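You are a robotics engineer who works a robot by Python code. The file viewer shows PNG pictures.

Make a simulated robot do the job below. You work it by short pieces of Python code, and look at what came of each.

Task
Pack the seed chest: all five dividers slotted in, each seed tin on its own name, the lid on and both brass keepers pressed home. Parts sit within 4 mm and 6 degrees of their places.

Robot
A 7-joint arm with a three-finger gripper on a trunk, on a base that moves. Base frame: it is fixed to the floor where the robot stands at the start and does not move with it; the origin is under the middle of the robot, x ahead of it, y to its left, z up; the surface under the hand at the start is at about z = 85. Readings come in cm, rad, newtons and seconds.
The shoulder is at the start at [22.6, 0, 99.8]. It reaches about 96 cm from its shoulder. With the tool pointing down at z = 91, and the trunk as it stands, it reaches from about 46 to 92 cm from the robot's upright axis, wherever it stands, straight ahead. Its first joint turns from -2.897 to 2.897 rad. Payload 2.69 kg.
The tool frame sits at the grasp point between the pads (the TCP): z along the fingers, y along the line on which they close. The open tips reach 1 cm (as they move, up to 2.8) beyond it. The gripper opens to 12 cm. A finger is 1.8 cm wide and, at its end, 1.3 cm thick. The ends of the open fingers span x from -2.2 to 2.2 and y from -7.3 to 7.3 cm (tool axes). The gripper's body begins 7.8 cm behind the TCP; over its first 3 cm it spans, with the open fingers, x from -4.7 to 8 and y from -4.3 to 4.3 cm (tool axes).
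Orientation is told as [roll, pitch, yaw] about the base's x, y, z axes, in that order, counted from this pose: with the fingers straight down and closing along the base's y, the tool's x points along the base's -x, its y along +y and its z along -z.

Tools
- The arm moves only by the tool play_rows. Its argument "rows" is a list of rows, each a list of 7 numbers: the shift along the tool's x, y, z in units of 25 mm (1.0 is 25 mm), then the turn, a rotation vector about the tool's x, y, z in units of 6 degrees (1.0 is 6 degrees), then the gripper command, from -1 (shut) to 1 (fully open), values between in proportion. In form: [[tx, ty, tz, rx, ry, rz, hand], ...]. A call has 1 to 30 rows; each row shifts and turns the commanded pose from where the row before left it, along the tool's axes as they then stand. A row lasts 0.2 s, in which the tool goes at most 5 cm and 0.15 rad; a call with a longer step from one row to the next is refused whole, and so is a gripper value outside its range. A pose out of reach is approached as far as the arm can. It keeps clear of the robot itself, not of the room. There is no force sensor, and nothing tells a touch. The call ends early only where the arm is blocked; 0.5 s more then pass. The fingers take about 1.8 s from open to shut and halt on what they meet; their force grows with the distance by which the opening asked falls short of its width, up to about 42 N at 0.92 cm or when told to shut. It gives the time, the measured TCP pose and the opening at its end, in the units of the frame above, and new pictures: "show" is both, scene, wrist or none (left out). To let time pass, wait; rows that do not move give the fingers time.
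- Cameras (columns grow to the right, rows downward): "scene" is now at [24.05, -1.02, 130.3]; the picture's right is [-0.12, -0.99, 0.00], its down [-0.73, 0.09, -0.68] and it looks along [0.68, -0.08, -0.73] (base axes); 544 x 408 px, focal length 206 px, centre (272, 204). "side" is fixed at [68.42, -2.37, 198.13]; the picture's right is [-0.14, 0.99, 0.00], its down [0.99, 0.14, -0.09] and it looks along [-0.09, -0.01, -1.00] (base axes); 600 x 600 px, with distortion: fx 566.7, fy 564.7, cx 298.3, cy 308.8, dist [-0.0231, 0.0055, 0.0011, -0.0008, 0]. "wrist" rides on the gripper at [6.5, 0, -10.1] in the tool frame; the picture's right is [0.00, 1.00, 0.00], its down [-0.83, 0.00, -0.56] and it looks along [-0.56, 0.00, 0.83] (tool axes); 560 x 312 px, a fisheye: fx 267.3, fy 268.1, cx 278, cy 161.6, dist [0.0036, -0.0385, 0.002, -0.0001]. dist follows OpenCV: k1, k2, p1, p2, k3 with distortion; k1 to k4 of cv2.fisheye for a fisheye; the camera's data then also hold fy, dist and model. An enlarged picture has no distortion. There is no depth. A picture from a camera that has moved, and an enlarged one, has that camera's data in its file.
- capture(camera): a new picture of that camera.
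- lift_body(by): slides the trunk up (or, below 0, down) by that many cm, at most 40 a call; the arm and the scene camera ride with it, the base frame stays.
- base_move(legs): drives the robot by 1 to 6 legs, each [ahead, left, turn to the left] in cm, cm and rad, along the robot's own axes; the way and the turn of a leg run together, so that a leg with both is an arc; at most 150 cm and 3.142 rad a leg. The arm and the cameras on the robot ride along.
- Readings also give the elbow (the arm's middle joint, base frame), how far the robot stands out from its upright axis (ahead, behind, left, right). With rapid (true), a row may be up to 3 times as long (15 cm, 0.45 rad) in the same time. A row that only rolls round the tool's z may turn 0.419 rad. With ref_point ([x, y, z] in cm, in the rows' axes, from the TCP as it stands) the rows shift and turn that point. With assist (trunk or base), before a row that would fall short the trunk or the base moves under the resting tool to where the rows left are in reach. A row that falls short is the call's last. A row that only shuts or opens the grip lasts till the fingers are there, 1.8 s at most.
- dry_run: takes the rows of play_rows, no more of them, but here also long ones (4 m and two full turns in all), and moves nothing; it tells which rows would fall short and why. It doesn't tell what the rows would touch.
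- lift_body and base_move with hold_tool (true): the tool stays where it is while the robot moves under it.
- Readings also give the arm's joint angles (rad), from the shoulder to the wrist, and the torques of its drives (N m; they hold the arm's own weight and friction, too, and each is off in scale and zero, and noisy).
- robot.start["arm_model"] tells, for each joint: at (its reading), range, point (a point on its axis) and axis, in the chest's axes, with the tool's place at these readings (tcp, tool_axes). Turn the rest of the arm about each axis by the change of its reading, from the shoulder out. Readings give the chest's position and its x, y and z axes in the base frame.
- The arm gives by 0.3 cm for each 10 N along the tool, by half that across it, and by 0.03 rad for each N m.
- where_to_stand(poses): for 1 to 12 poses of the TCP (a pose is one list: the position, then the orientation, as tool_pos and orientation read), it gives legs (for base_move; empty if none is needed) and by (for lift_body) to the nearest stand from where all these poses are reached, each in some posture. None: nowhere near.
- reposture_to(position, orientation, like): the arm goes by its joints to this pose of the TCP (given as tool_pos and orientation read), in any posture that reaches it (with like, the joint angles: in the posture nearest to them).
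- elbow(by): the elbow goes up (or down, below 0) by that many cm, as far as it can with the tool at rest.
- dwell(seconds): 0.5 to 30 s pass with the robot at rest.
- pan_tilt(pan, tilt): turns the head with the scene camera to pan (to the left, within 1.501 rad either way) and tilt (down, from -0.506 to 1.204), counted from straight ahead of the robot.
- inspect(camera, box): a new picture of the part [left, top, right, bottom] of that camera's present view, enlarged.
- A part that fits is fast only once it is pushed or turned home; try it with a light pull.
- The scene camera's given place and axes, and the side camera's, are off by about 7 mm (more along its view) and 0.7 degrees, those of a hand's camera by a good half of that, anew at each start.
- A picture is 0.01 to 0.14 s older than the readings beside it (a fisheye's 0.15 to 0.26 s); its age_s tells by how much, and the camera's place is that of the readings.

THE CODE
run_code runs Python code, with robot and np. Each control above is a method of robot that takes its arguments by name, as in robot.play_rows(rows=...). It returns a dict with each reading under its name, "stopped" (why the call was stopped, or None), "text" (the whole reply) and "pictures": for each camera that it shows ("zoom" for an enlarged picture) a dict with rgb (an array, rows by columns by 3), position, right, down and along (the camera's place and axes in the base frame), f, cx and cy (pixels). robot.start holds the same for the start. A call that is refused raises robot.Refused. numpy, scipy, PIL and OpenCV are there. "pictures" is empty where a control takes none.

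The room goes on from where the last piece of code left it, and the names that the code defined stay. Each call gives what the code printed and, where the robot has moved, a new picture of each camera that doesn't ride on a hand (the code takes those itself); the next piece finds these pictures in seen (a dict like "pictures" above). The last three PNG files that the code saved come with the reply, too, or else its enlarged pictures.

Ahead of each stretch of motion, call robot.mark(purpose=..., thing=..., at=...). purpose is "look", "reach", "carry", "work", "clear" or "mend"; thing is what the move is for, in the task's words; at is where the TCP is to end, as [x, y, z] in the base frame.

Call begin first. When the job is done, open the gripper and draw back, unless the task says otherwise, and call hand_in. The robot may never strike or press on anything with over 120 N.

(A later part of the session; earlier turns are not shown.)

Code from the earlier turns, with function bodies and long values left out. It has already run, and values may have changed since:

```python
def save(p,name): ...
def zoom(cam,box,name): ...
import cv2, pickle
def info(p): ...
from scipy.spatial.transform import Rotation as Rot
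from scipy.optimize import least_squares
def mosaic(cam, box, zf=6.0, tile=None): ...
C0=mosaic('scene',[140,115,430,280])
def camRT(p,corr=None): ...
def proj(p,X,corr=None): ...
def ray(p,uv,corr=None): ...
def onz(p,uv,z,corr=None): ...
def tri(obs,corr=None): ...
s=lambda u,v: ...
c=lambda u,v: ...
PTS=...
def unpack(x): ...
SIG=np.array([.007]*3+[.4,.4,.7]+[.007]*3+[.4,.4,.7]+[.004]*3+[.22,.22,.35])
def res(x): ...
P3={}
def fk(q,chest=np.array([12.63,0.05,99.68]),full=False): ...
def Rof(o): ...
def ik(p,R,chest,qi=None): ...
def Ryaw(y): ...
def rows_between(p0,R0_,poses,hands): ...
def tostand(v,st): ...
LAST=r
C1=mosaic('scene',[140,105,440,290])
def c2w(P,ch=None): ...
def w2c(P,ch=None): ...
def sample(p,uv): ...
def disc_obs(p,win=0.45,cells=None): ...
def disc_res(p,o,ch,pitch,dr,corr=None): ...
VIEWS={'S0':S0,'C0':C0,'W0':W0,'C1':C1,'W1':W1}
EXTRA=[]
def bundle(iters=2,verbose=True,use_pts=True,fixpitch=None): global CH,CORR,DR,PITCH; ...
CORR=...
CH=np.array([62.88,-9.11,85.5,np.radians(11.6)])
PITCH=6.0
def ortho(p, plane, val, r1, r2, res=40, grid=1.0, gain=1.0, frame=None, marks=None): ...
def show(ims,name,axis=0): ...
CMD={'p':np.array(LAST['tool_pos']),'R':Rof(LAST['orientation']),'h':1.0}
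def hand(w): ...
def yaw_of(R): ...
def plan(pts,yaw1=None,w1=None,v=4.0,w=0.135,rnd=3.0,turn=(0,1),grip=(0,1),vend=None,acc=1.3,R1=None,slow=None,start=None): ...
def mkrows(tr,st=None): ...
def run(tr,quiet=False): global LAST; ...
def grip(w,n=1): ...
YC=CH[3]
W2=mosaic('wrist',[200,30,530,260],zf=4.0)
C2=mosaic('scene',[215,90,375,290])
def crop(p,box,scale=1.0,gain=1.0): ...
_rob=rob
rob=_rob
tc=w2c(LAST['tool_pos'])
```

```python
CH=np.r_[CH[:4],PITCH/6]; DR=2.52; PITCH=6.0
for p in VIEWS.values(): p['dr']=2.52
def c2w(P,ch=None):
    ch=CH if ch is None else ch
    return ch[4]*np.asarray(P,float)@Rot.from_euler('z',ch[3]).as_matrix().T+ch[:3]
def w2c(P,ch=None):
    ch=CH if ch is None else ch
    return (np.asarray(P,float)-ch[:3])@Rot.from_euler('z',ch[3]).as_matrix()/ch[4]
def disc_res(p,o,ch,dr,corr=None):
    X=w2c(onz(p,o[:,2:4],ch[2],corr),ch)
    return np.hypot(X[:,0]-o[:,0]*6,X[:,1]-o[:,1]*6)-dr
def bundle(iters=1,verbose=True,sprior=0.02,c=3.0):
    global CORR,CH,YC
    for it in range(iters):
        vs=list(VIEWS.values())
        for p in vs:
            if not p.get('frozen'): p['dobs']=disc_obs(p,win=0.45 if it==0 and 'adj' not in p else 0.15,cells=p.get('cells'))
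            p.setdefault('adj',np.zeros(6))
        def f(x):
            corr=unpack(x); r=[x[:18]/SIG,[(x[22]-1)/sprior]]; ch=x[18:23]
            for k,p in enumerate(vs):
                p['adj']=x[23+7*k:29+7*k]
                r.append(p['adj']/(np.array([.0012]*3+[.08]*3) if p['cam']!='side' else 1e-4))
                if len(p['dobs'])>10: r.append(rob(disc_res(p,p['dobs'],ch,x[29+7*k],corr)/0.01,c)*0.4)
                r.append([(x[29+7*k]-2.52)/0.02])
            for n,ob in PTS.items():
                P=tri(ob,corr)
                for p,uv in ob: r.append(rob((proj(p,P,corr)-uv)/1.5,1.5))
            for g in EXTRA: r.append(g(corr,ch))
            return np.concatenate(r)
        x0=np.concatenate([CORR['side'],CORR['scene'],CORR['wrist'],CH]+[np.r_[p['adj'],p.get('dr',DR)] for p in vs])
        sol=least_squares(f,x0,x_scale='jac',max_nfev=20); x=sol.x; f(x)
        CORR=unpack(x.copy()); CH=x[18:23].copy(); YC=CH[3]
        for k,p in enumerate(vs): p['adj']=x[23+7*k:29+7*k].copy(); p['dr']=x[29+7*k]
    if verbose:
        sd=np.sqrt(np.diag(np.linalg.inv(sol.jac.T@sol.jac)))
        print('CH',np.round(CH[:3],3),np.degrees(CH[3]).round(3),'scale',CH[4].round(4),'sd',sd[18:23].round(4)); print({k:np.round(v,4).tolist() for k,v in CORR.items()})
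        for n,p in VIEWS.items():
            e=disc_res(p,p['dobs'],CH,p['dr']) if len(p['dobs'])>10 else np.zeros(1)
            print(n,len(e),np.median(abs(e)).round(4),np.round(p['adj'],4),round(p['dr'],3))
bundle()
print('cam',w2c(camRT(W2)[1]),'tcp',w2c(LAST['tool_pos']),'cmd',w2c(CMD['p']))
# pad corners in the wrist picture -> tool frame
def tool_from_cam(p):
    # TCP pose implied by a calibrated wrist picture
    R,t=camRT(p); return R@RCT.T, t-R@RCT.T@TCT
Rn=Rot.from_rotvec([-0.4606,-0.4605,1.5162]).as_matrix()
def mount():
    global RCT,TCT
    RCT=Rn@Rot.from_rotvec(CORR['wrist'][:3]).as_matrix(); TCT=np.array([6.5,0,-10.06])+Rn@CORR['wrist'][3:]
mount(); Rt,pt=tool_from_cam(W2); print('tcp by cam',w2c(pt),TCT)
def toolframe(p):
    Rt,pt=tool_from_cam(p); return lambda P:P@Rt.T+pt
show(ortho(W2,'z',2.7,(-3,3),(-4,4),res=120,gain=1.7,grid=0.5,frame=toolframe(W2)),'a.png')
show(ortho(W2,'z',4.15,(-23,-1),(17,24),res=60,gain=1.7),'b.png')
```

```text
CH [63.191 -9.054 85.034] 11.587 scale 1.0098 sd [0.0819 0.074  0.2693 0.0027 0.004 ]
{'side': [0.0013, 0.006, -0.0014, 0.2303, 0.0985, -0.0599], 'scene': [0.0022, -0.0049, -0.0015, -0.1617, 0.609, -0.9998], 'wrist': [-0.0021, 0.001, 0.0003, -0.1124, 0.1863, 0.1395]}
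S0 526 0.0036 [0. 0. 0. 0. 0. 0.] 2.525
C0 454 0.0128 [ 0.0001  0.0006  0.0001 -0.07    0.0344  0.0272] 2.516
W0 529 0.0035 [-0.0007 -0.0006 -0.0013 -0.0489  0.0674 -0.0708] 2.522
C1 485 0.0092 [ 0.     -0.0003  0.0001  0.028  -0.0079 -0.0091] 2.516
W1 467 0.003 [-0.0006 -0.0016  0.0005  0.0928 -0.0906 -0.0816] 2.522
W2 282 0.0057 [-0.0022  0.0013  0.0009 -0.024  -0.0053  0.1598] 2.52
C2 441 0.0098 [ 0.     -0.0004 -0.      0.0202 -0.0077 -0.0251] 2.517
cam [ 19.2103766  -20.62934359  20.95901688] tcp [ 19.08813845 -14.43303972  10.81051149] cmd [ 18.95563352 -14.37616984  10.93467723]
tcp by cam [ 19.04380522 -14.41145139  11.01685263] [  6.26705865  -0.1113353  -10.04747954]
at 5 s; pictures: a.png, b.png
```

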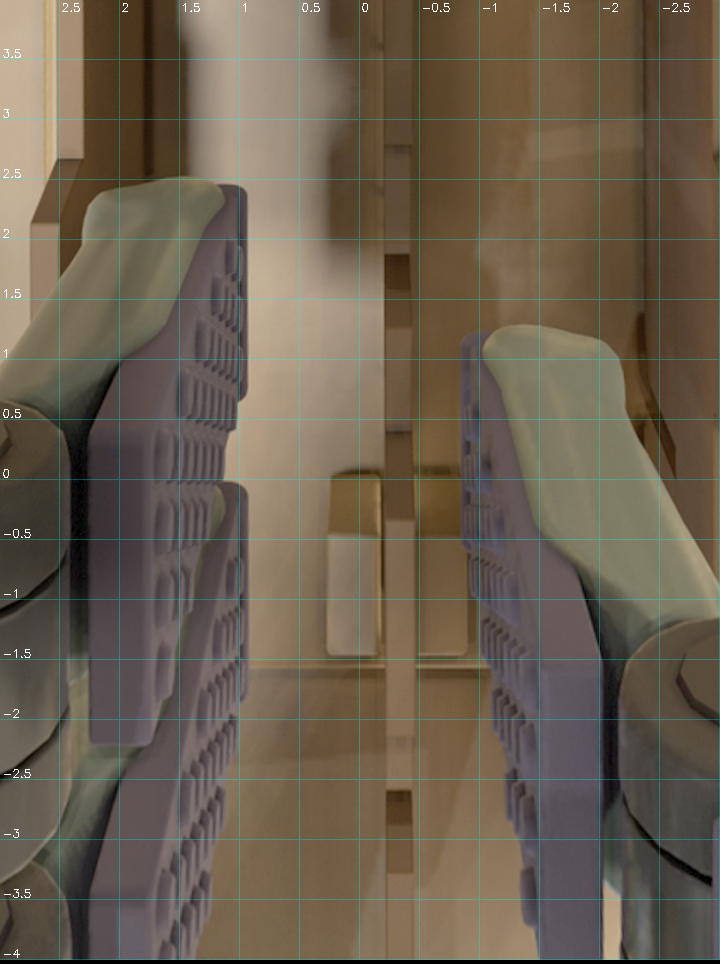

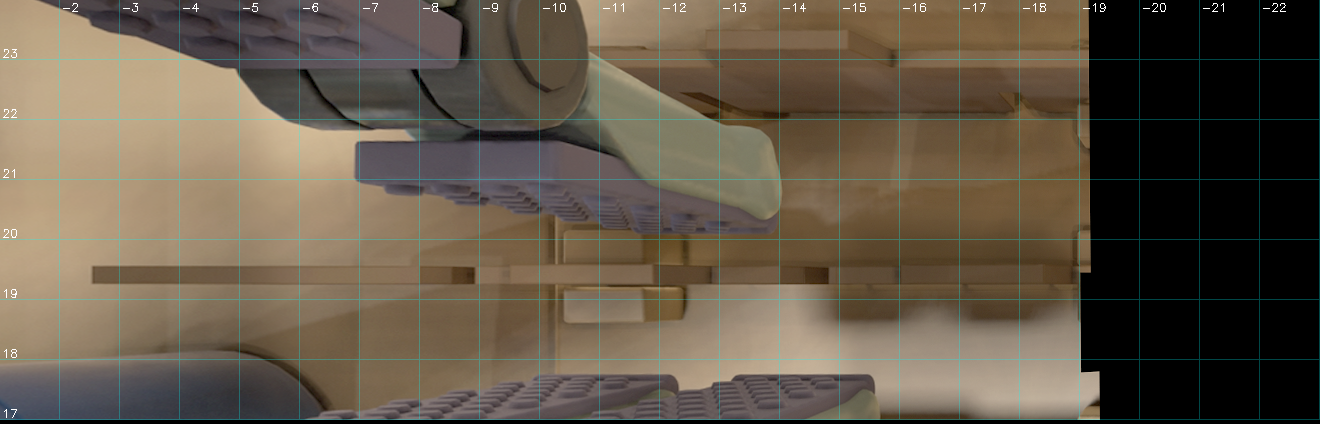

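```python
tf=toolframe(W2)
uvA=proj(W2,tf(np.array([0.325,-0.84,2.7]))); uvB=proj(W2,tf(np.array([0.285,0.93,2.7])))
dA=np.array([(uvA[0]-W2['cx'])/W2['f'],(uvA[1]-W2['cy'])/W2['f'],1]); dB=np.array([(uvB[0]-W2['cx'])/W2['f'],(uvB[1]-W2['cy'])/W2['f'],1])
def g_f(corr,ch):
    R=Rn@Rot.from_rotvec(corr['wrist'][:3]).as_matrix(); T=np.array([6.5,0,-10.06])+Rn@corr['wrist'][3:]
    m=0
    for d in (dA,dB):
        v=R@d; m=m+0.5*(T+v*(2.75-T[2])/v[2])
    return np.array([m[0]/0.06,m[1]/0.04])
EXTRA.append(g_f)
bundle(); mount(); print(g_f(CORR,CH),TCT)
print('cam',w2c(camRT(W2)[1]),'tcp',w2c(LAST['tool_pos']),'cmd',w2c(CMD['p']),'bycam',w2c(tool_from_cam(W2)[1]))
Rt=tool_from_cam(W2)[0]; print(Rot.from_matrix(Rt@Ryaw(YC+np.pi/2).T).as_rotvec(), Rot.from_matrix(CMD['R']@Ryaw(YC+np.pi/2).T).as_rotvec())
```

```text
CH [63.269 -9.058 85.4  ] 11.661 scale 1.0066 sd [0.0706 0.0581 0.1586 0.0024 0.0033]
{'side': [0.0012, 0.0059, -0.0027, 0.1995, 0.1382, -0.0796], 'scene': [0.0022, -0.0058, -0.0025, -0.1083, 0.3266, -1.0384], 'wrist': [-0.0022, 0.0017, -0.0007, -0.1564, 0.4308, -0.0257]}
S0 527 0.0037 [0. 0. 0. 0. 0. 0.] 2.525
C0 453 0.0128 [ 0.0001  0.0006  0.0001 -0.0533  0.0278  0.0282] 2.516
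W0 529 0.0035 [-0.0007 -0.0005 -0.0013 -0.0429  0.0875 -0.0864] 2.522
C1 485 0.0092 [ 0.     -0.0003  0.0001  0.0233 -0.0073 -0.0057] 2.516
W1 467 0.0031 [-0.0005 -0.0015  0.0006  0.0705 -0.0661 -0.0968] 2.522
W2 282 0.0058 [-0.0023  0.0013  0.0009 -0.0166 -0.0441  0.1824] 2.52
C2 441 0.0098 [ 0.     -0.0004 -0.      0.0154 -0.0066 -0.0214] 2.517
[0.68000277 0.34289575] [  6.15517556  -0.15441125 -10.32066756]
cam [ 19.21040276 -20.6277159   20.9551012 ] tcp [ 19.05313432 -14.48311357  10.48083385] cmd [ 18.92029008 -14.42589547  10.60538644] bycam [ 19.00674221 -14.5018713   10.71018387]
[0.00035366 0.00390721 0.00192535] [ 0.          0.         -0.00157383]
at 5 s; pictures: none, as the robot has not moved
```

```python
tr=plan([c2w([19.33,-14.42,9.0]),c2w([19.33,-14.42,5.2])],yaw1=YC+np.pi/2-0.001,v=2.0,rnd=1.2,R1=Ryaw(YC+np.pi/2-0.001))
run(tr)
def wsnap(boxes):
    out=[]
    for b in boxes:
        p=robot.inspect(camera='wrist',box=b)['pictures']['zoom']; p=dict(p); p['cam']='wrist'; p['state']=LAST; out.append(p)
    return out
W3=mosaic('wrist',[215,0,345,250],zf=4.0); W3['state']=LAST
show(ortho(W3,'z',4.15,(-22,-1),(16,23),res=60,gain=1.7),'a.png')
print('cam',w2c(camRT(W3)[1]),'bycam',w2c(tool_from_cam(W3)[1]))
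show(ortho(W3,'z',1.05,(-3,3),(-4,7),res=80,gain=1.7,grid=0.5,frame=toolframe(W3)),'b.png')
```

```text
t 6.5 rows 4 chest-frame [ 19.42 -14.55   5.07] err [ 0.12 -0.11 -0.13] [0.0027 0.0016 0.0017] open 1.86 q [-0.431, 1.918, 1.562, 1.527, 1.223, 1.595, 0.464] tq [-0.35, 16.67, -8.86, -2.36, -0.03, -0.09, 0.0] trunk [-57.5, 3.8] stopped None
cam [ 19.67081057 -20.78952205  15.42923667] bycam [ 19.48738854 -14.64545482   5.19485466]
at 6 s; pictures: scene, side, a.png, b.png
```

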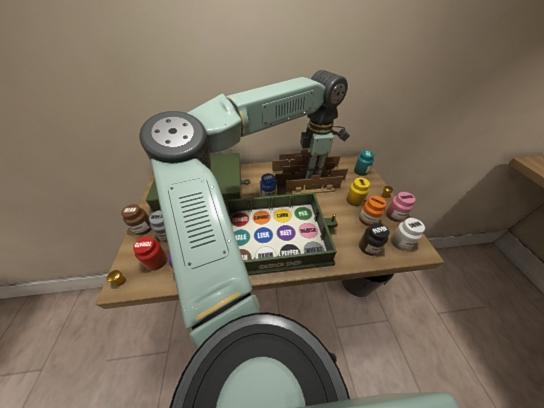

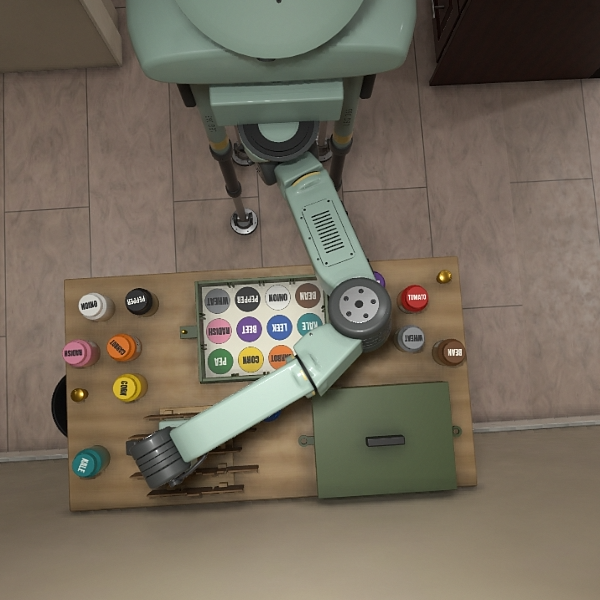

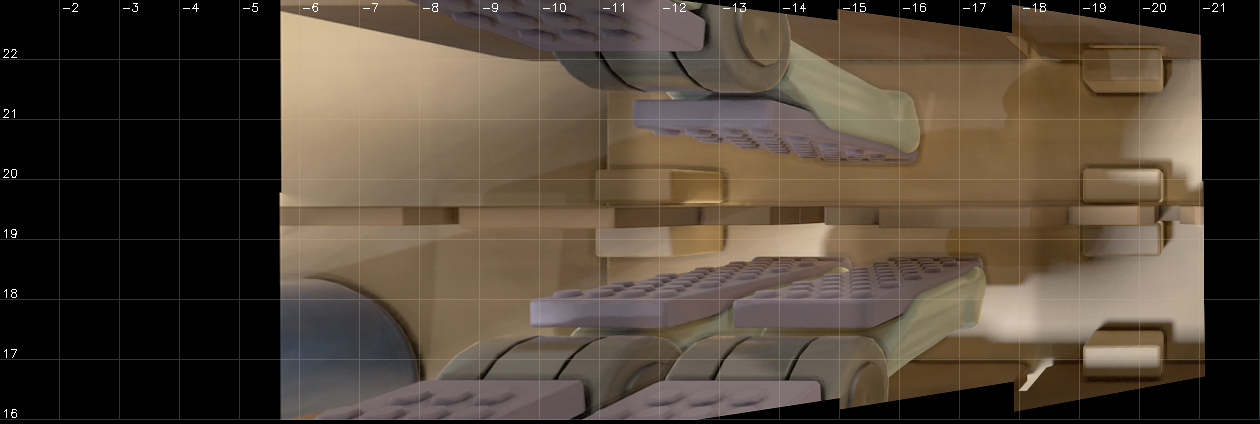

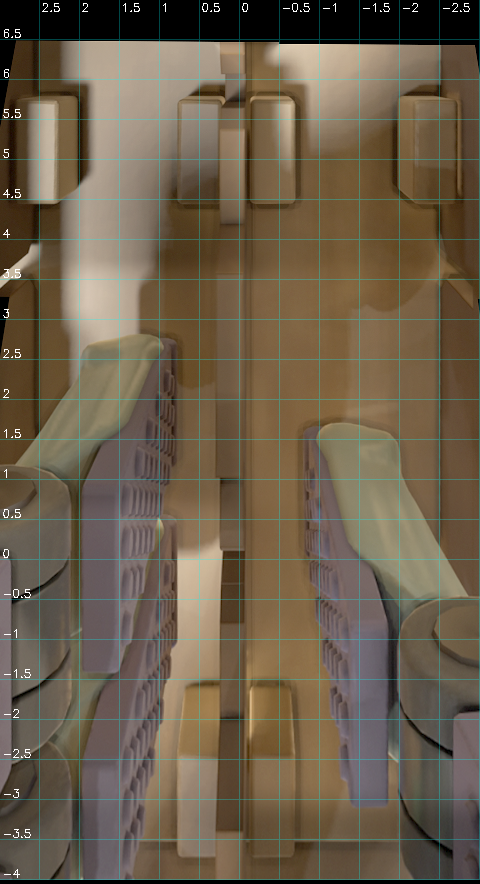

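```python
t=dict(CMD); t['p']=c2w([19.26,-14.42,5.2]); t['h']=hand(1.0)
t2=dict(t); t2['h']=-1.0
run([t,t2,t2])
robot.mark(purpose='carry',thing='first long divider',at=c2w([3,0,5.4]).round(1).tolist())
tr=plan([c2w([19.26,-14.42,14.2]),c2w([3,0,14.2]),c2w([3,0,10.8])],rnd=[3,2.5],slow=[(0,1.5,1.2)])
print(len(tr)); run(tr)
w=robot.capture(camera='wrist')['pictures']['wrist']; save(w,'a.png')
```

```text
t 7.9 rows 3 chest-frame [ 19.26 -14.51   5.19] err [ 0.02 -0.08 -0.01] [0.0027 0.0016 0.0017] open 0.3 q [-0.435, 1.918, 1.56, 1.532, 1.223, 1.595, 0.461] tq [-0.08, 16.86, -8.76, -2.62, -0.07, -0.06, -0.01] trunk [-57.5, 3.8] stopped None
13
t 10.9 rows 13 chest-frame [ 3.02 -0.03 10.72] err [ 0.02 -0.02 -0.08] [0.0023 0.0035 0.0017] open 0.3 q [-1.031, 1.901, 1.155, 2.149, 1.063, 1.716, 0.34] tq [-0.19, 11.19, -7.69, -3.95, -0.09, -0.04, 0.03] trunk [-57.5, 3.8] stopped None
at 11 s; pictures: scene, side, a.png
```

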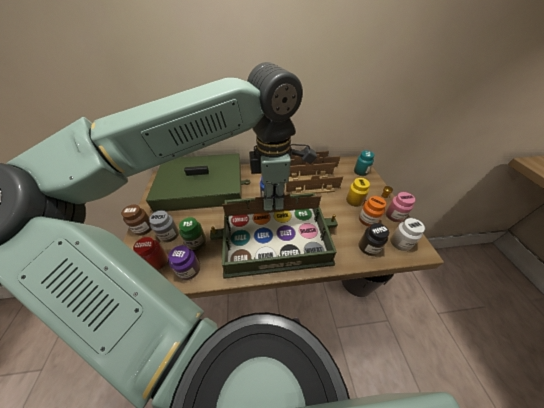

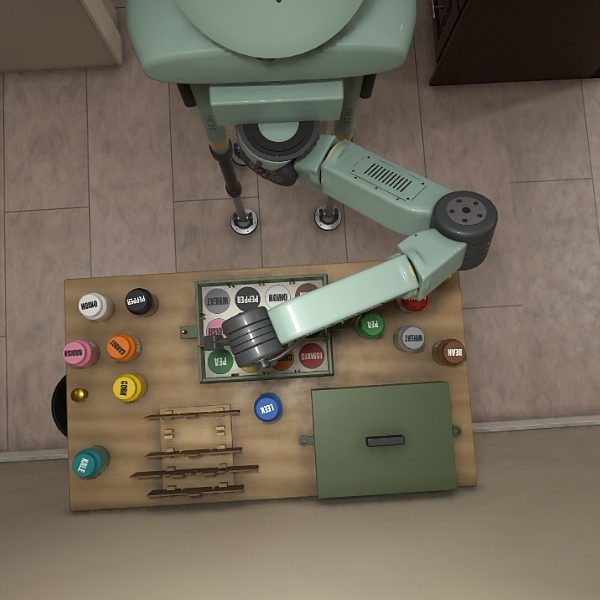

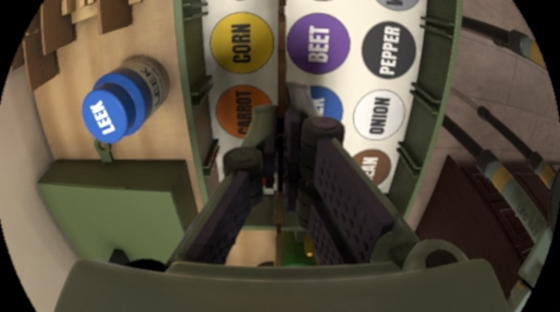

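```python
W4=mosaic('wrist',[190,0,430,250],zf=4.0); W4['state']=LAST
C4=mosaic('scene',[205,170,345,285]); S4=mosaic('side',[170,275,350,390])
VIEWS['W4']=W4; VIEWS['C4']=C4; VIEWS['S4']=S4
bundle(iters=2); mount()
print('cam',w2c(camRT(W4)[1]),'tcp',w2c(LAST['tool_pos']),'cmd',w2c(CMD['p']),'bycam',w2c(tool_from_cam(W4)[1]))
Rt=tool_from_cam(W4)[0]; print(Rot.from_matrix(Rt@Ryaw(YC+np.pi/2).T).as_rotvec())
show(ortho(C4,'x',2.85,(-13.5,13.5),(2,13),res=55,gain=1.6),'a.png')
show([ortho(W4,'z',9.75,(-8,13.5),(1,5),res=70,gain=1.8),ortho(S4,'z',9.75,(-13.5,13.5),(1,5),res=56,gain=1.8)],'b.png')
```

```text
CH [63.258 -9.074 85.411] 11.664 scale 1.0067 sd [0.0518 0.0517 0.1494 0.0023 0.0029]
{'side': [0.0012, 0.0055, -0.0028, 0.24, 0.119, -0.0755], 'scene': [0.0023, -0.0059, -0.0025, -0.0855, 0.3283, -1.0535], 'wrist': [-0.002, 0.0016, -0.0014, -0.1602, 0.4352, -0.0395]}
S0 526 0.0034 [-0.  0. -0. -0. -0.  0.] 2.525
C0 453 0.0128 [ 0.0001  0.0006  0.0001 -0.0535  0.0293  0.0302] 2.516
W0 529 0.0035 [-0.0004 -0.0006 -0.0017 -0.0485  0.0786 -0.0861] 2.522
C1 485 0.0092 [ 0.     -0.0002  0.0001  0.0196 -0.0034 -0.0031] 2.516
W1 467 0.0032 [-0.0002 -0.0015  0.0001  0.0655 -0.0707 -0.0955] 2.522
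W2 282 0.0057 [-0.0022  0.0017  0.0005 -0.0297 -0.0539  0.1863] 2.52
C2 441 0.0097 [-0.     -0.0003 -0.      0.0115 -0.0029 -0.019 ] 2.517
W4 322 0.0037 [-0.0001 -0.0012  0.0013  0.0247  0.0227 -0.0053] 2.524
C4 418 0.0088 [ 0.0001 -0.0002  0.0001  0.008  -0.01   -0.007 ] 2.516
S4 303 0.0037 [ 0. -0.  0.  0.  0. -0.] 2.524
cam [ 3.19654304 -6.15583758 20.98822   ] tcp [ 3.03239502 -0.0135895  10.70706304] cmd [ 3.01453489  0.01278355 10.78781072] bycam [ 3.03528326 -0.0170896  10.73444823]
[ 0.00183044  0.00099192 -0.00033961]
at 11 s; pictures: a.png, b.png
```

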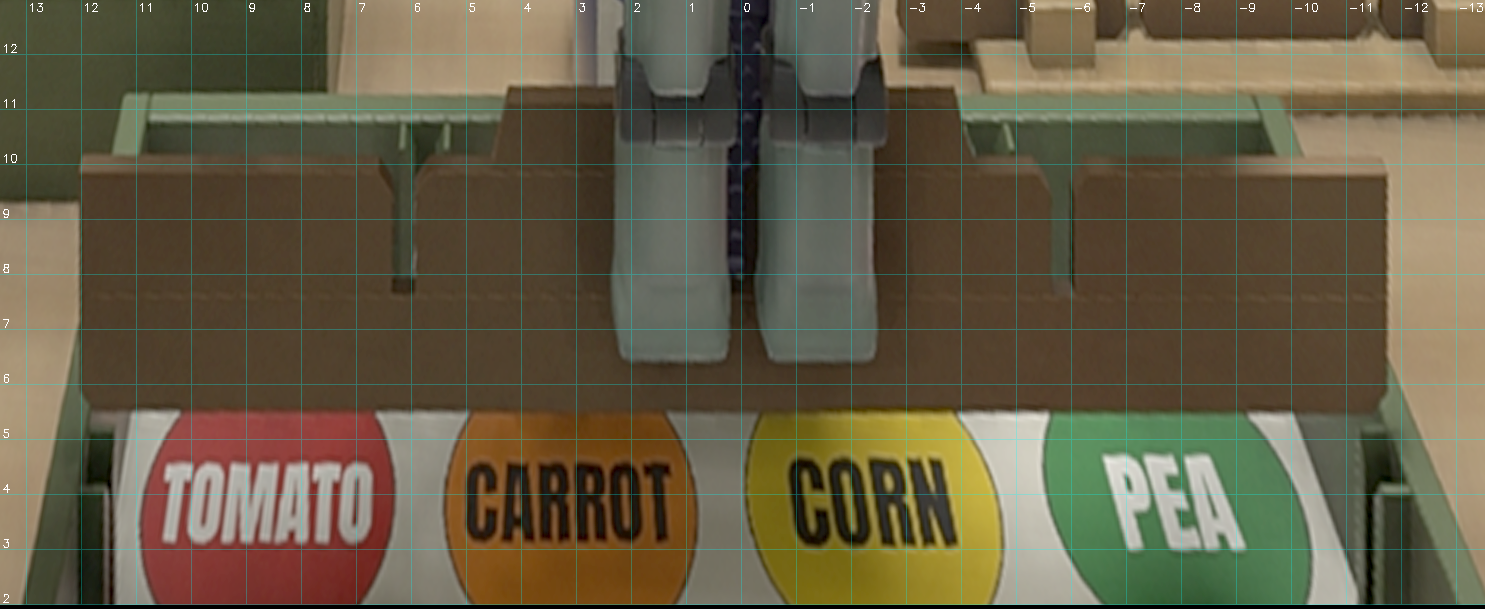

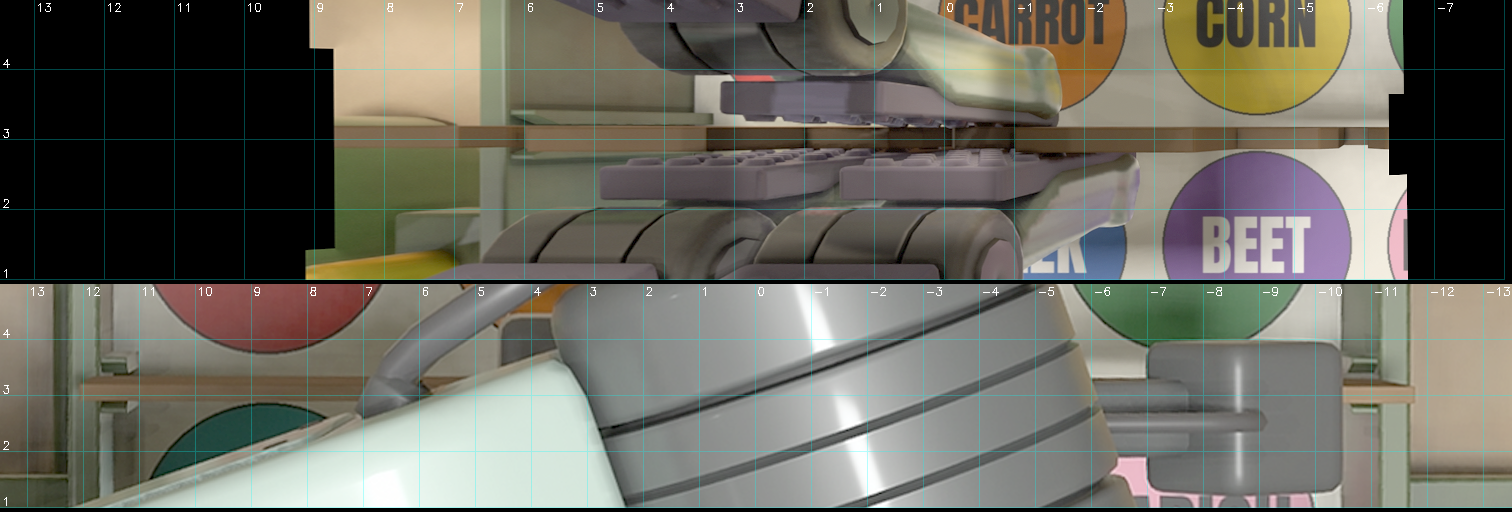

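```python
def cnow(): return w2c(CMD['p'])
b=cnow()+[-0.03,-0.15,0]
tr=plan([c2w(b+[0,0,-0.6]),c2w(b+[0,0,-5.5])],v=1.2,rnd=0.3,slow=[(0,1.8,0.6)],acc=0.8)
print(len(tr)); run(tr)
C5=mosaic('scene',[205,185,345,285]); C5['adj']=C4['adj']; 
def lock(p,win=0.3,verbose=True):
    p.setdefault('adj',np.zeros(6))
    for it in range(2):
        o=disc_obs(p,win=win if it==0 else 0.15,cells=p.get('cells'))
        if len(o)<20: print('few',len(o)); return
        def f(x):
            p['adj']=x[:6]; return np.r_[x[:6]/np.array([.0012]*3+[.08]*3),rob(disc_res(p,o,CH,x[6])/0.01)*0.4,(x[6]-2.52)/0.02]
        s_=least_squares(f,np.r_[p['adj'],2.52],x_scale='jac'); f(s_.x); p['adj']=s_.x[:6].copy(); p['dobs']=o; p['dr']=s_.x[6]
    if verbose: print('lock',len(o),np.median(abs(disc_res(p,o,CH,p['dr']))).round(4),p['adj'].round(4))
lock(C5)
show(ortho(C5,'x',2.85,(-13.5,13.5),(-2,7),res=55,gain=1.6),'a.png')
```

```text
7
t 12.6 rows 7 chest-frame [ 3.04 -0.1   5.31] err [0.04 0.05 0.03] [0.0027 0.0016 0.0017] open 0.3 q [-1.031, 1.843, 1.267, 2.227, 1.171, 1.637, 0.314] tq [0.37, 11.53, -6.56, -2.64, 0.02, 0.08, -0.02] trunk [-57.5, 3.8] stopped None
lock 321 0.0084 [ 0.0002 -0.0003 -0.      0.007  -0.0144 -0.0032]
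at 13 s; pictures: scene, side, a.png
```

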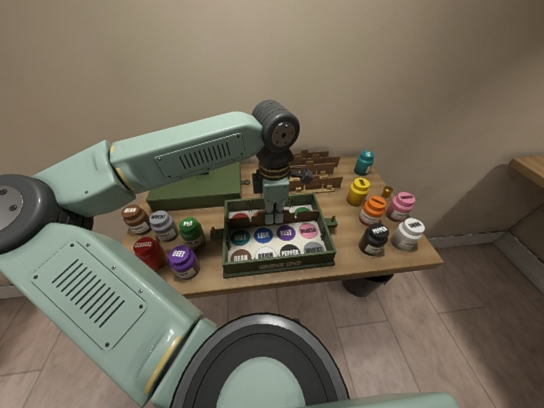

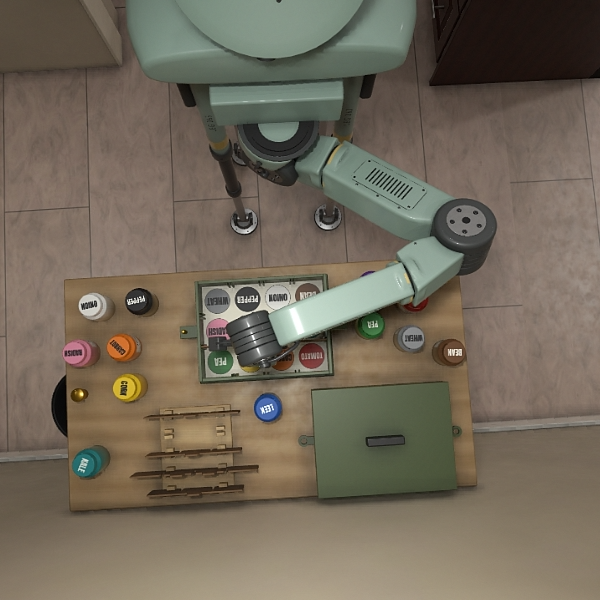

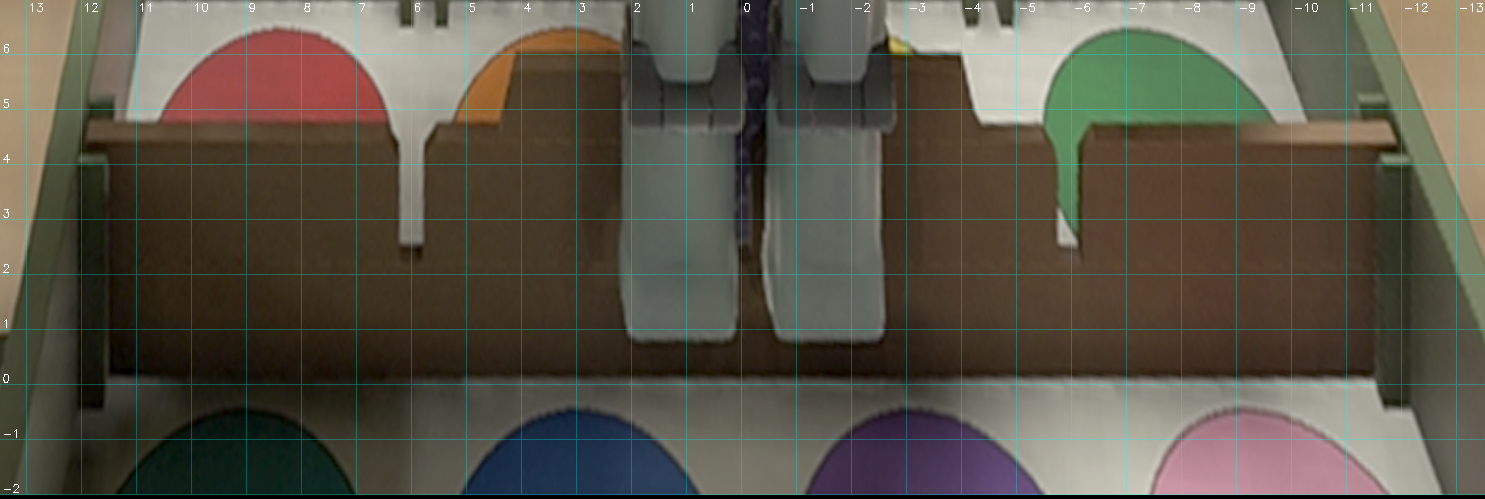

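```python
robot.mark(purpose='clear',thing='first long divider',at=c2w(cnow()+[0,0,5]).round(1).tolist())
grip(1.8)
robot.mark(purpose='reach',thing='second long divider',at=c2w([26.47,-14.32,5.2]).round(1).tolist())
tr=plan([c2w(cnow()+[0,0,6]),c2w([26.47,-14.32,11.5]),c2w([26.47,-14.32,5.2])],rnd=[2.5,2.5],slow=[(-3.5,0,1.5)])
print(len(tr),robot.dry_run(rows=mkrows(tr))['text']); run(tr)
W5=mosaic('wrist',[215,0,345,250],zf=4.0); W5['state']=LAST
print('bycam',w2c(tool_from_cam(W5)[1]))
show([ortho(W5,'z',1.05,(-3,3),(-8,7),res=60,gain=1.7,grid=0.5,frame=toolframe(W5))],'a.png')
```

```text
t 13.4 rows 1 chest-frame [ 3.04 -0.1   5.31] err [0.04 0.05 0.03] [0.0027 0.0016 0.0017] open 1.81 q [-1.031, 1.843, 1.265, 2.227, 1.171, 1.637, 0.314] tq [-0.14, 11.08, -7.62, -2.99, -0.09, -0.07, -0.01] trunk [-57.5, 3.8] stopped None
15 every row is in reach
t 16.9 rows 15 chest-frame [ 26.48 -14.43   5.17] err [ 0.03 -0.11 -0.03] [0.0027 0.0016 0.0017] open 1.81 q [-0.302, 1.838, 1.555, 1.206, 1.328, 1.681, 0.644] tq [-0.15, 20.25, -8.37, -1.59, -0.15, -0.05, 0.01] trunk [-57.5, 3.8] stopped None
bycam [ 26.40799156 -14.60414578   5.27963735]
at 17 s; pictures: scene, side, a.png
```

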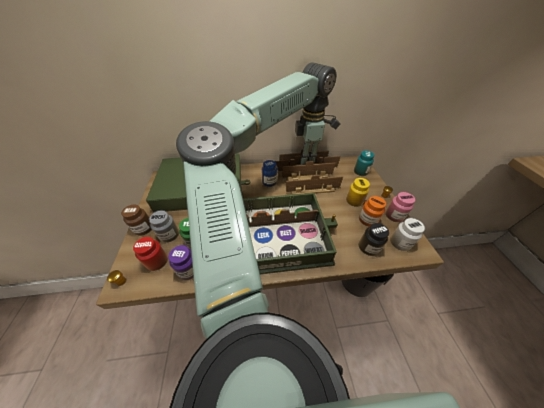

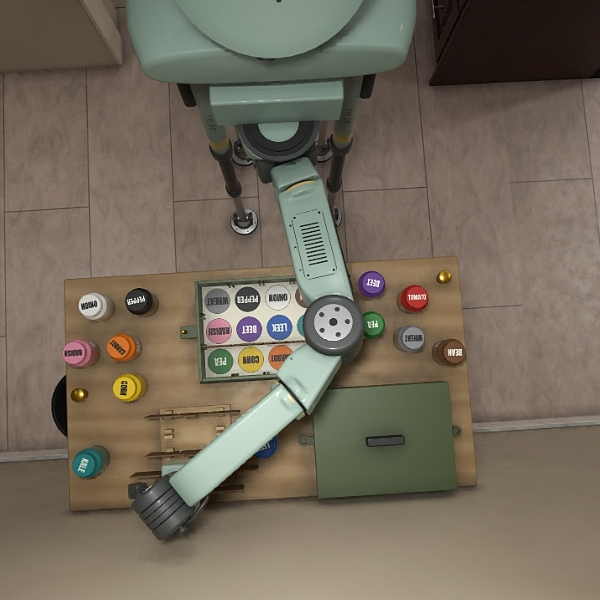

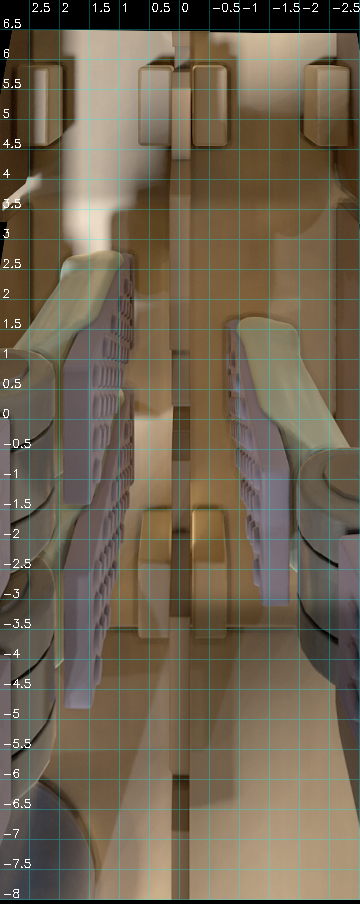

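```python
C6=mosaic('scene',[215,110,395,285]); S6=mosaic('side',[130,275,350,545])
save(C6,'a.png'); show(crop(S6,[0,0,9999,9999],0.8),'b.png')
w=robot.capture(camera='wrist')['pictures']['wrist']; show(cv2.resize(w['rgb'],None,fx=2,fy=2),'c.png')
for t in tr: print(np.round(w2c(t['p']),1),end=' ')
```

```text
[ 3.  -0.1  6.2] [ 3.  -0.1  8.4] [ 3.4 -0.4 10.6] [ 5.  -1.4 11.3] [ 7.8 -3.1 11.3] [11.2 -5.1 11.4] [14.6 -7.2 11.4] [18.  -9.2 11.4] [ 21.4 -11.2  11.5] [ 24.2 -13.   11.5] [ 26.  -14.   10.9] [ 26.5 -14.3   9. ] [ 26.5 -14.3   7.5] [ 26.5 -14.3   6. ] [ 26.5 -14.3   5.2]
at 17 s; pictures: a.png, b.png, c.png
```

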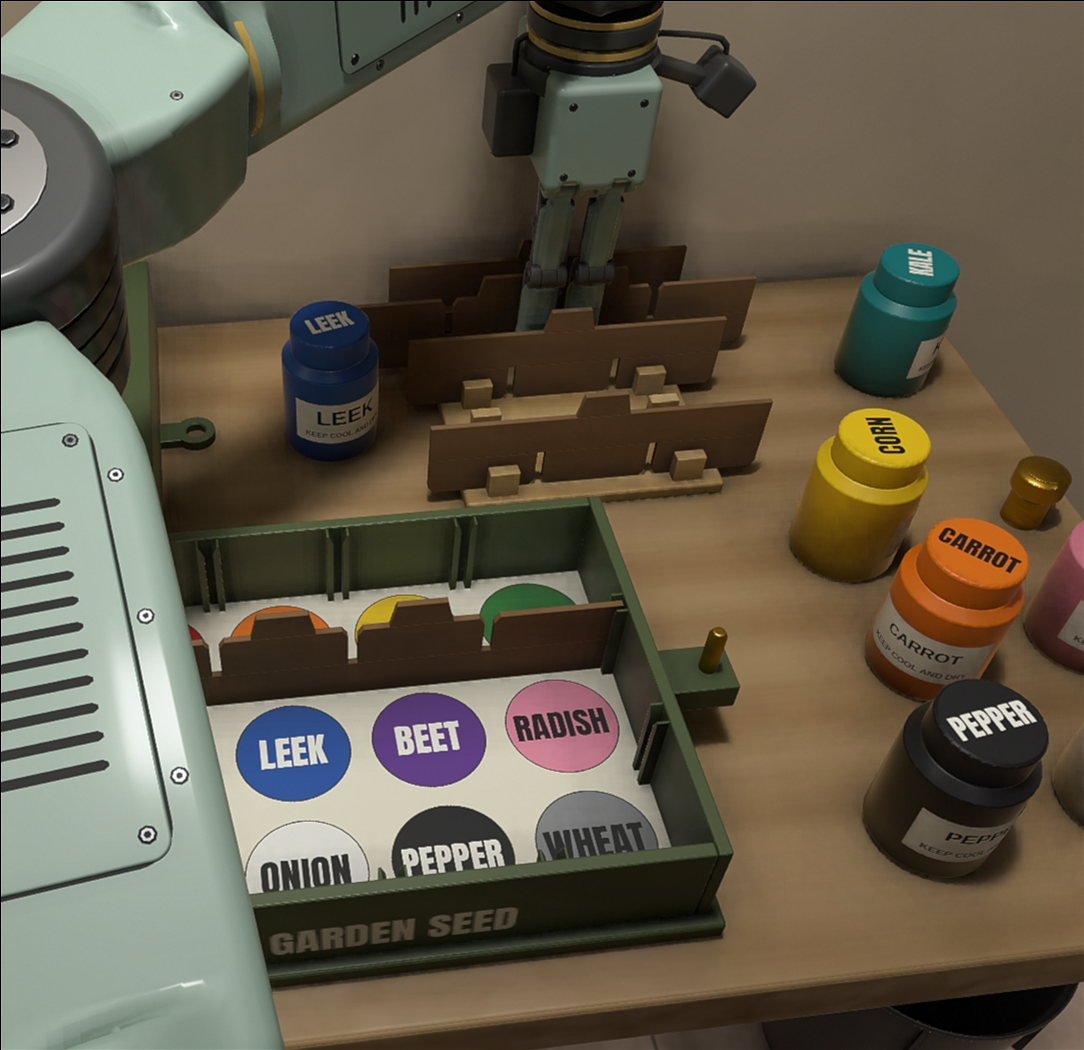

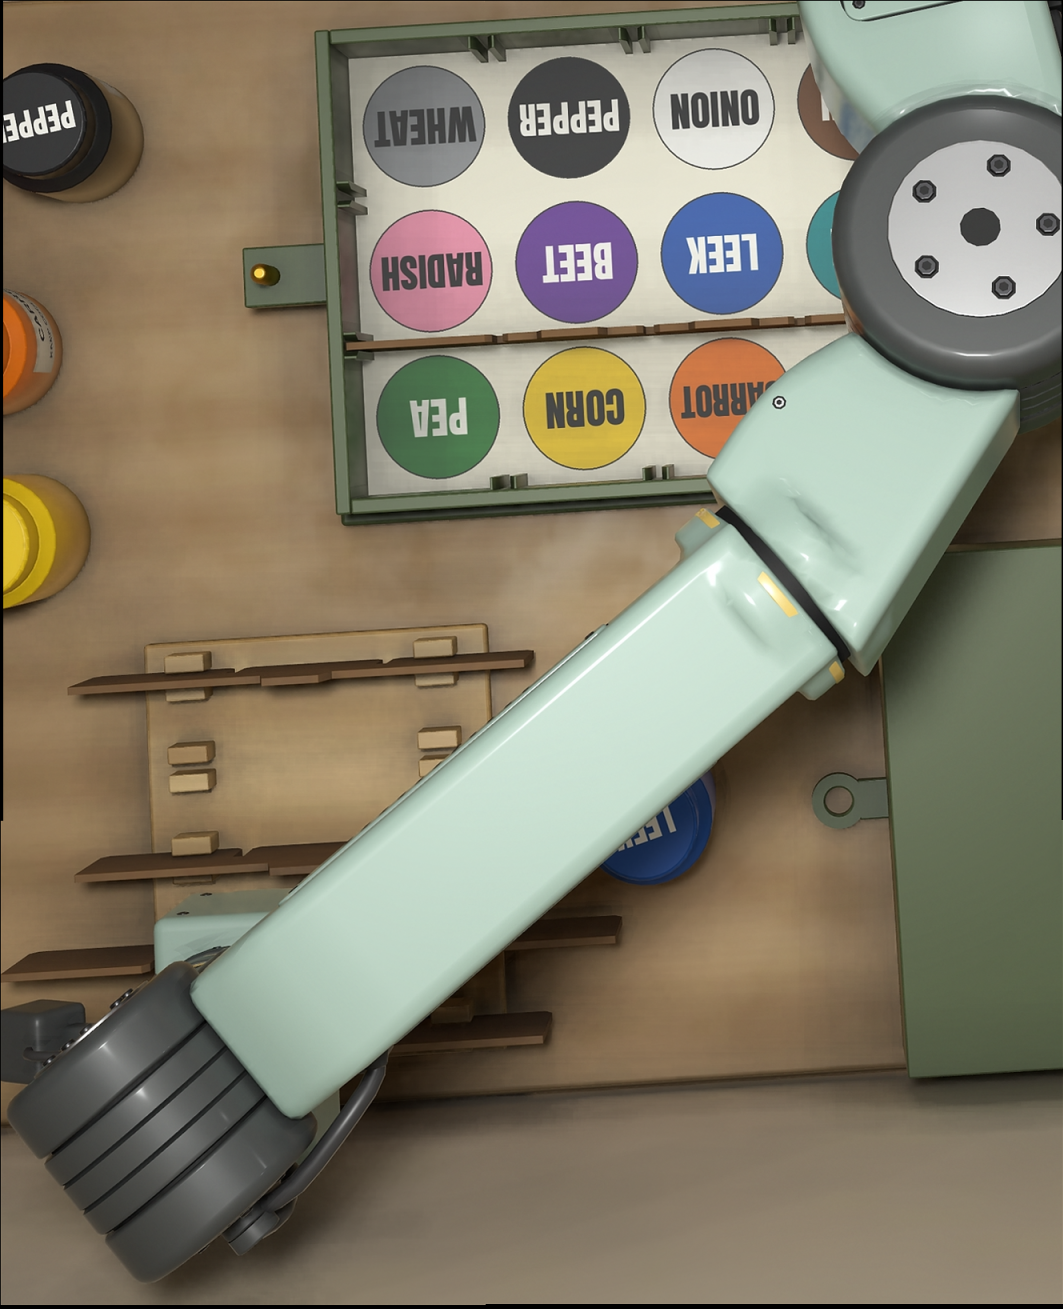

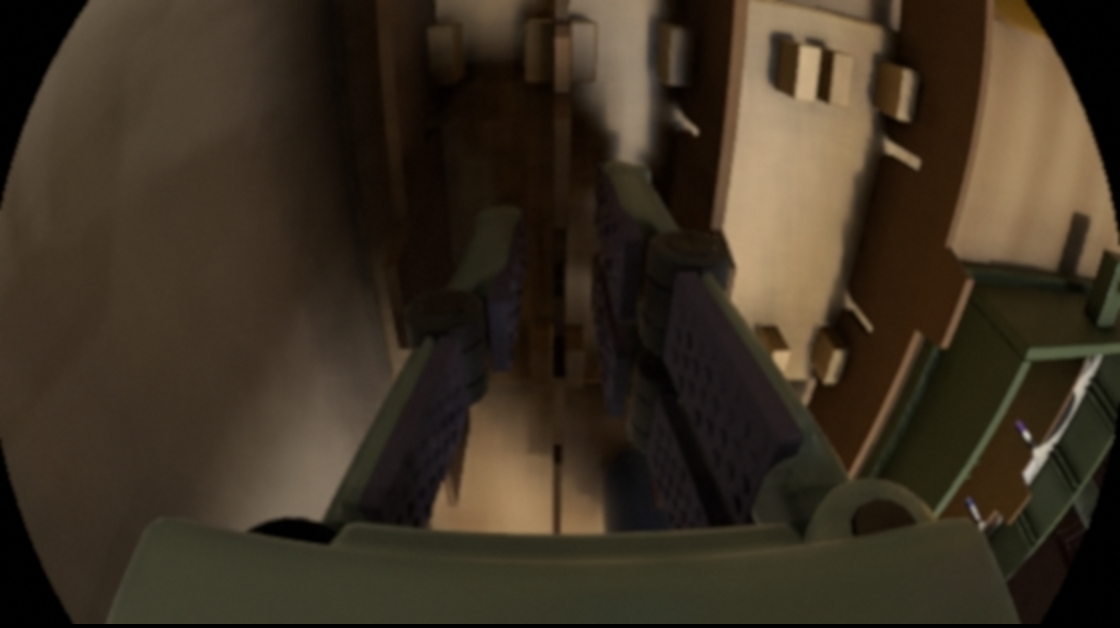

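```python
print('leek',w2c(tri([(C6,(329,322)),(S6,(652/0.8,829/0.8))])))
for z in (110,114,118): print('wrist housing',z,w2c(onz(S6,(148/0.8,1282/0.8),z)))
print('tcp',cnow())
pa=zoom('side',[500,395,600,495],'x.png'); pa=dict(pa,cam='side'); pb=dict(zoom('side',[0,410,100,510],'x.png'),cam='side')
pc=dict(zoom('scene',[410,215,500,283],'x.png'),cam='scene'); pd=dict(zoom('scene',[60,240,150,308],'x.png'),cam='scene')
show([ortho(pa,'z',-85.4/CH[4],(45,70),(26,40),res=25),ortho(pb,'z',-85.4/CH[4],(-85,-60),(26,40),res=25)],'a.png',axis=1)
show([pc['rgb'],pd['rgb']],'b.png',axis=1)
show([pa['rgb'],pb['rgb']],'c.png',axis=1)
```

```text
leek [22.15223138 -0.953432    6.4545027 ]
wrist housing 110 [ 32.371129   -16.09837328  24.42544141]
wrist housing 114 [ 31.19811601 -15.10904435  28.39890365]
wrist housing 118 [ 30.02510302 -14.11971542  32.37236588]
tcp [ 26.47 -14.32   5.2 ]
at 17 s; pictures: a.png, b.png, c.png
```

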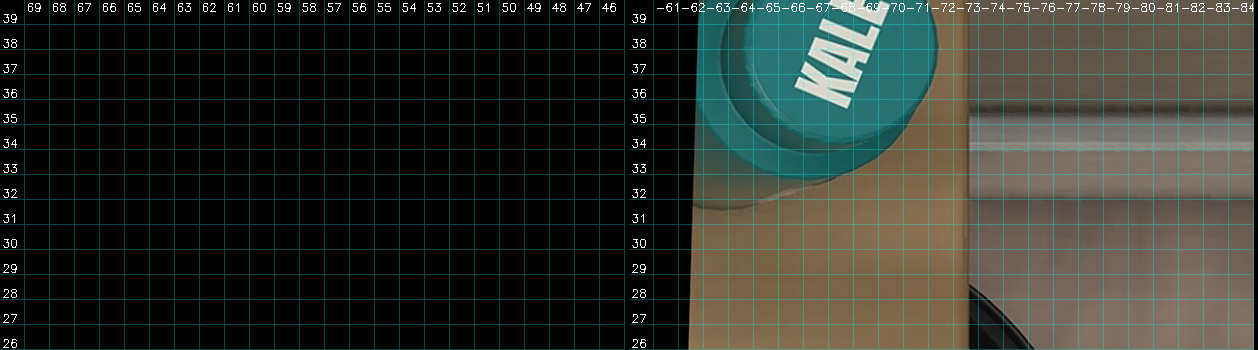

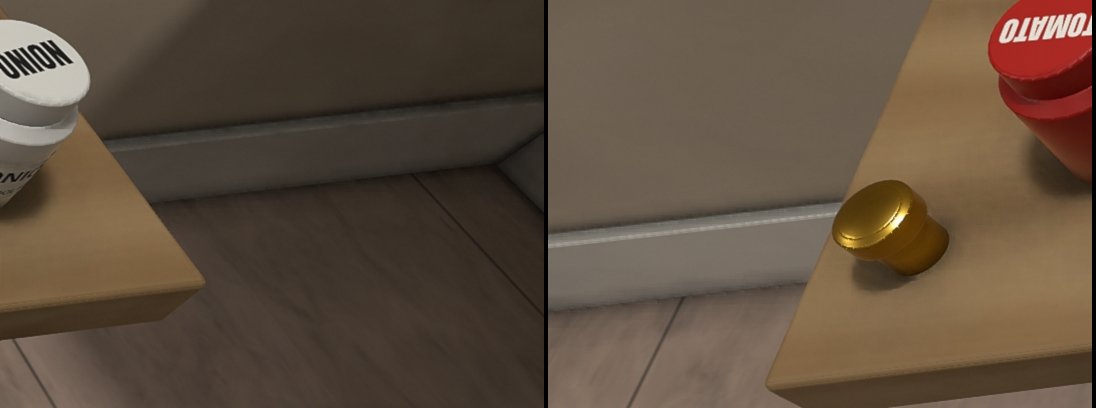

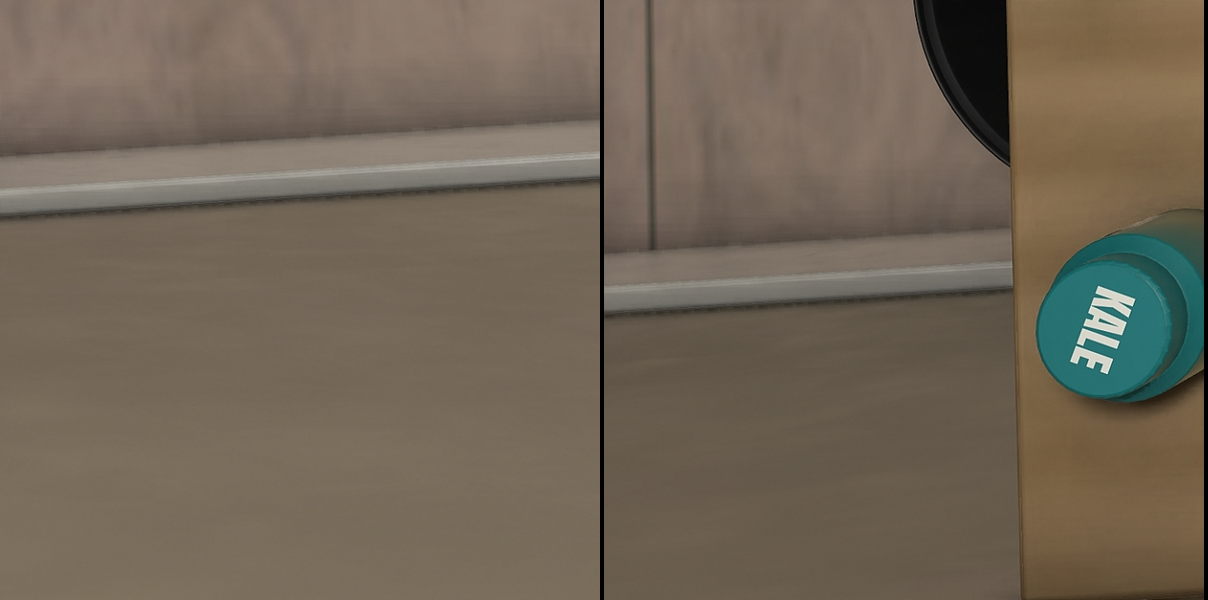

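```python
grip(0)
robot.mark(purpose='carry',thing='second long divider',at=c2w([-3,0,5.3]).round(1).tolist())
tr=plan([c2w(cnow()+[0,0,9]),c2w([-3.0,-0.08,14.2]),c2w([-3.0,-0.08,10.7])],rnd=[2.5,2.5],slow=[(0,1.5,1.2)])
print(len(tr)); run(tr)
def hover_long(x,name):
    W=mosaic('wrist',[170,0,400,250],zf=4.0); W['state']=LAST
    C=mosaic('scene',[205,170,345,285]); S=mosaic('side',[170,260,350,390])
    for p in (W,C,S): lock(p)
    print('tcp',w2c(LAST['tool_pos']),'cmd',w2c(CMD['p']),'bycam',w2c(tool_from_cam(W)[1]),Rot.from_matrix(tool_from_cam(W)[0]@CMD['R'].T).as_rotvec())
    show(ortho(C,'x',x-0.15,(-13.5,13.5),(2,13),res=55,gain=1.6),'a.png')
    show([ortho(W,'z',9.75,(-8,13.5),(x-2,x+2),res=70,gain=1.8),ortho(S,'z',9.75,(-13.5,13.5),(x-2,x+2),res=56,gain=1.8)],'b.png')
    return W,C,S
W7,C7,S7=hover_long(-3,'7')
```

```text
t 17.9 rows 1 chest-frame [ 26.48 -14.43   5.17] err [ 0.03 -0.11 -0.03] [0.0027 0.0016 0.0017] open 0.32 q [-0.302, 1.838, 1.555, 1.206, 1.328, 1.681, 0.644] tq [-0.1, 19.78, -8.22, -1.58, -0.07, -0.05, 0.0] trunk [-57.5, 3.8] stopped None
16
t 21.5 rows 16 chest-frame [-2.9  -0.25 10.6 ] err [ 0.13 -0.15 -0.1 ] [0.0027 0.0016 0.0017] open 0.32 q [-1.098, 1.888, 1.049, 2.316, 0.983, 1.709, 0.222] tq [-0.67, 9.89, -6.82, -4.16, -0.16, -0.06, -0.05] trunk [-57.5, 3.8] stopped None
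lock 213 0.0041 [ 0.0019 -0.0006 -0.0013  0.02    0.1354 -0.094 ]
lock 260 0.0088 [-0.0002 -0.0006  0.0002 -0.006  -0.0006 -0.0107]
lock 388 0.0033 [-0.0001  0.      0.0002  0.0074  0.0077 -0.0246]
tcp [-2.89934792 -0.24963627 10.59779283] cmd [-3.   -0.08 10.7 ] bycam [-2.97499686 -0.14375507 10.61454298] [ 0.00454479  0.0019382  -0.00015159]
at 22 s; pictures: scene, side, a.png, b.png
```

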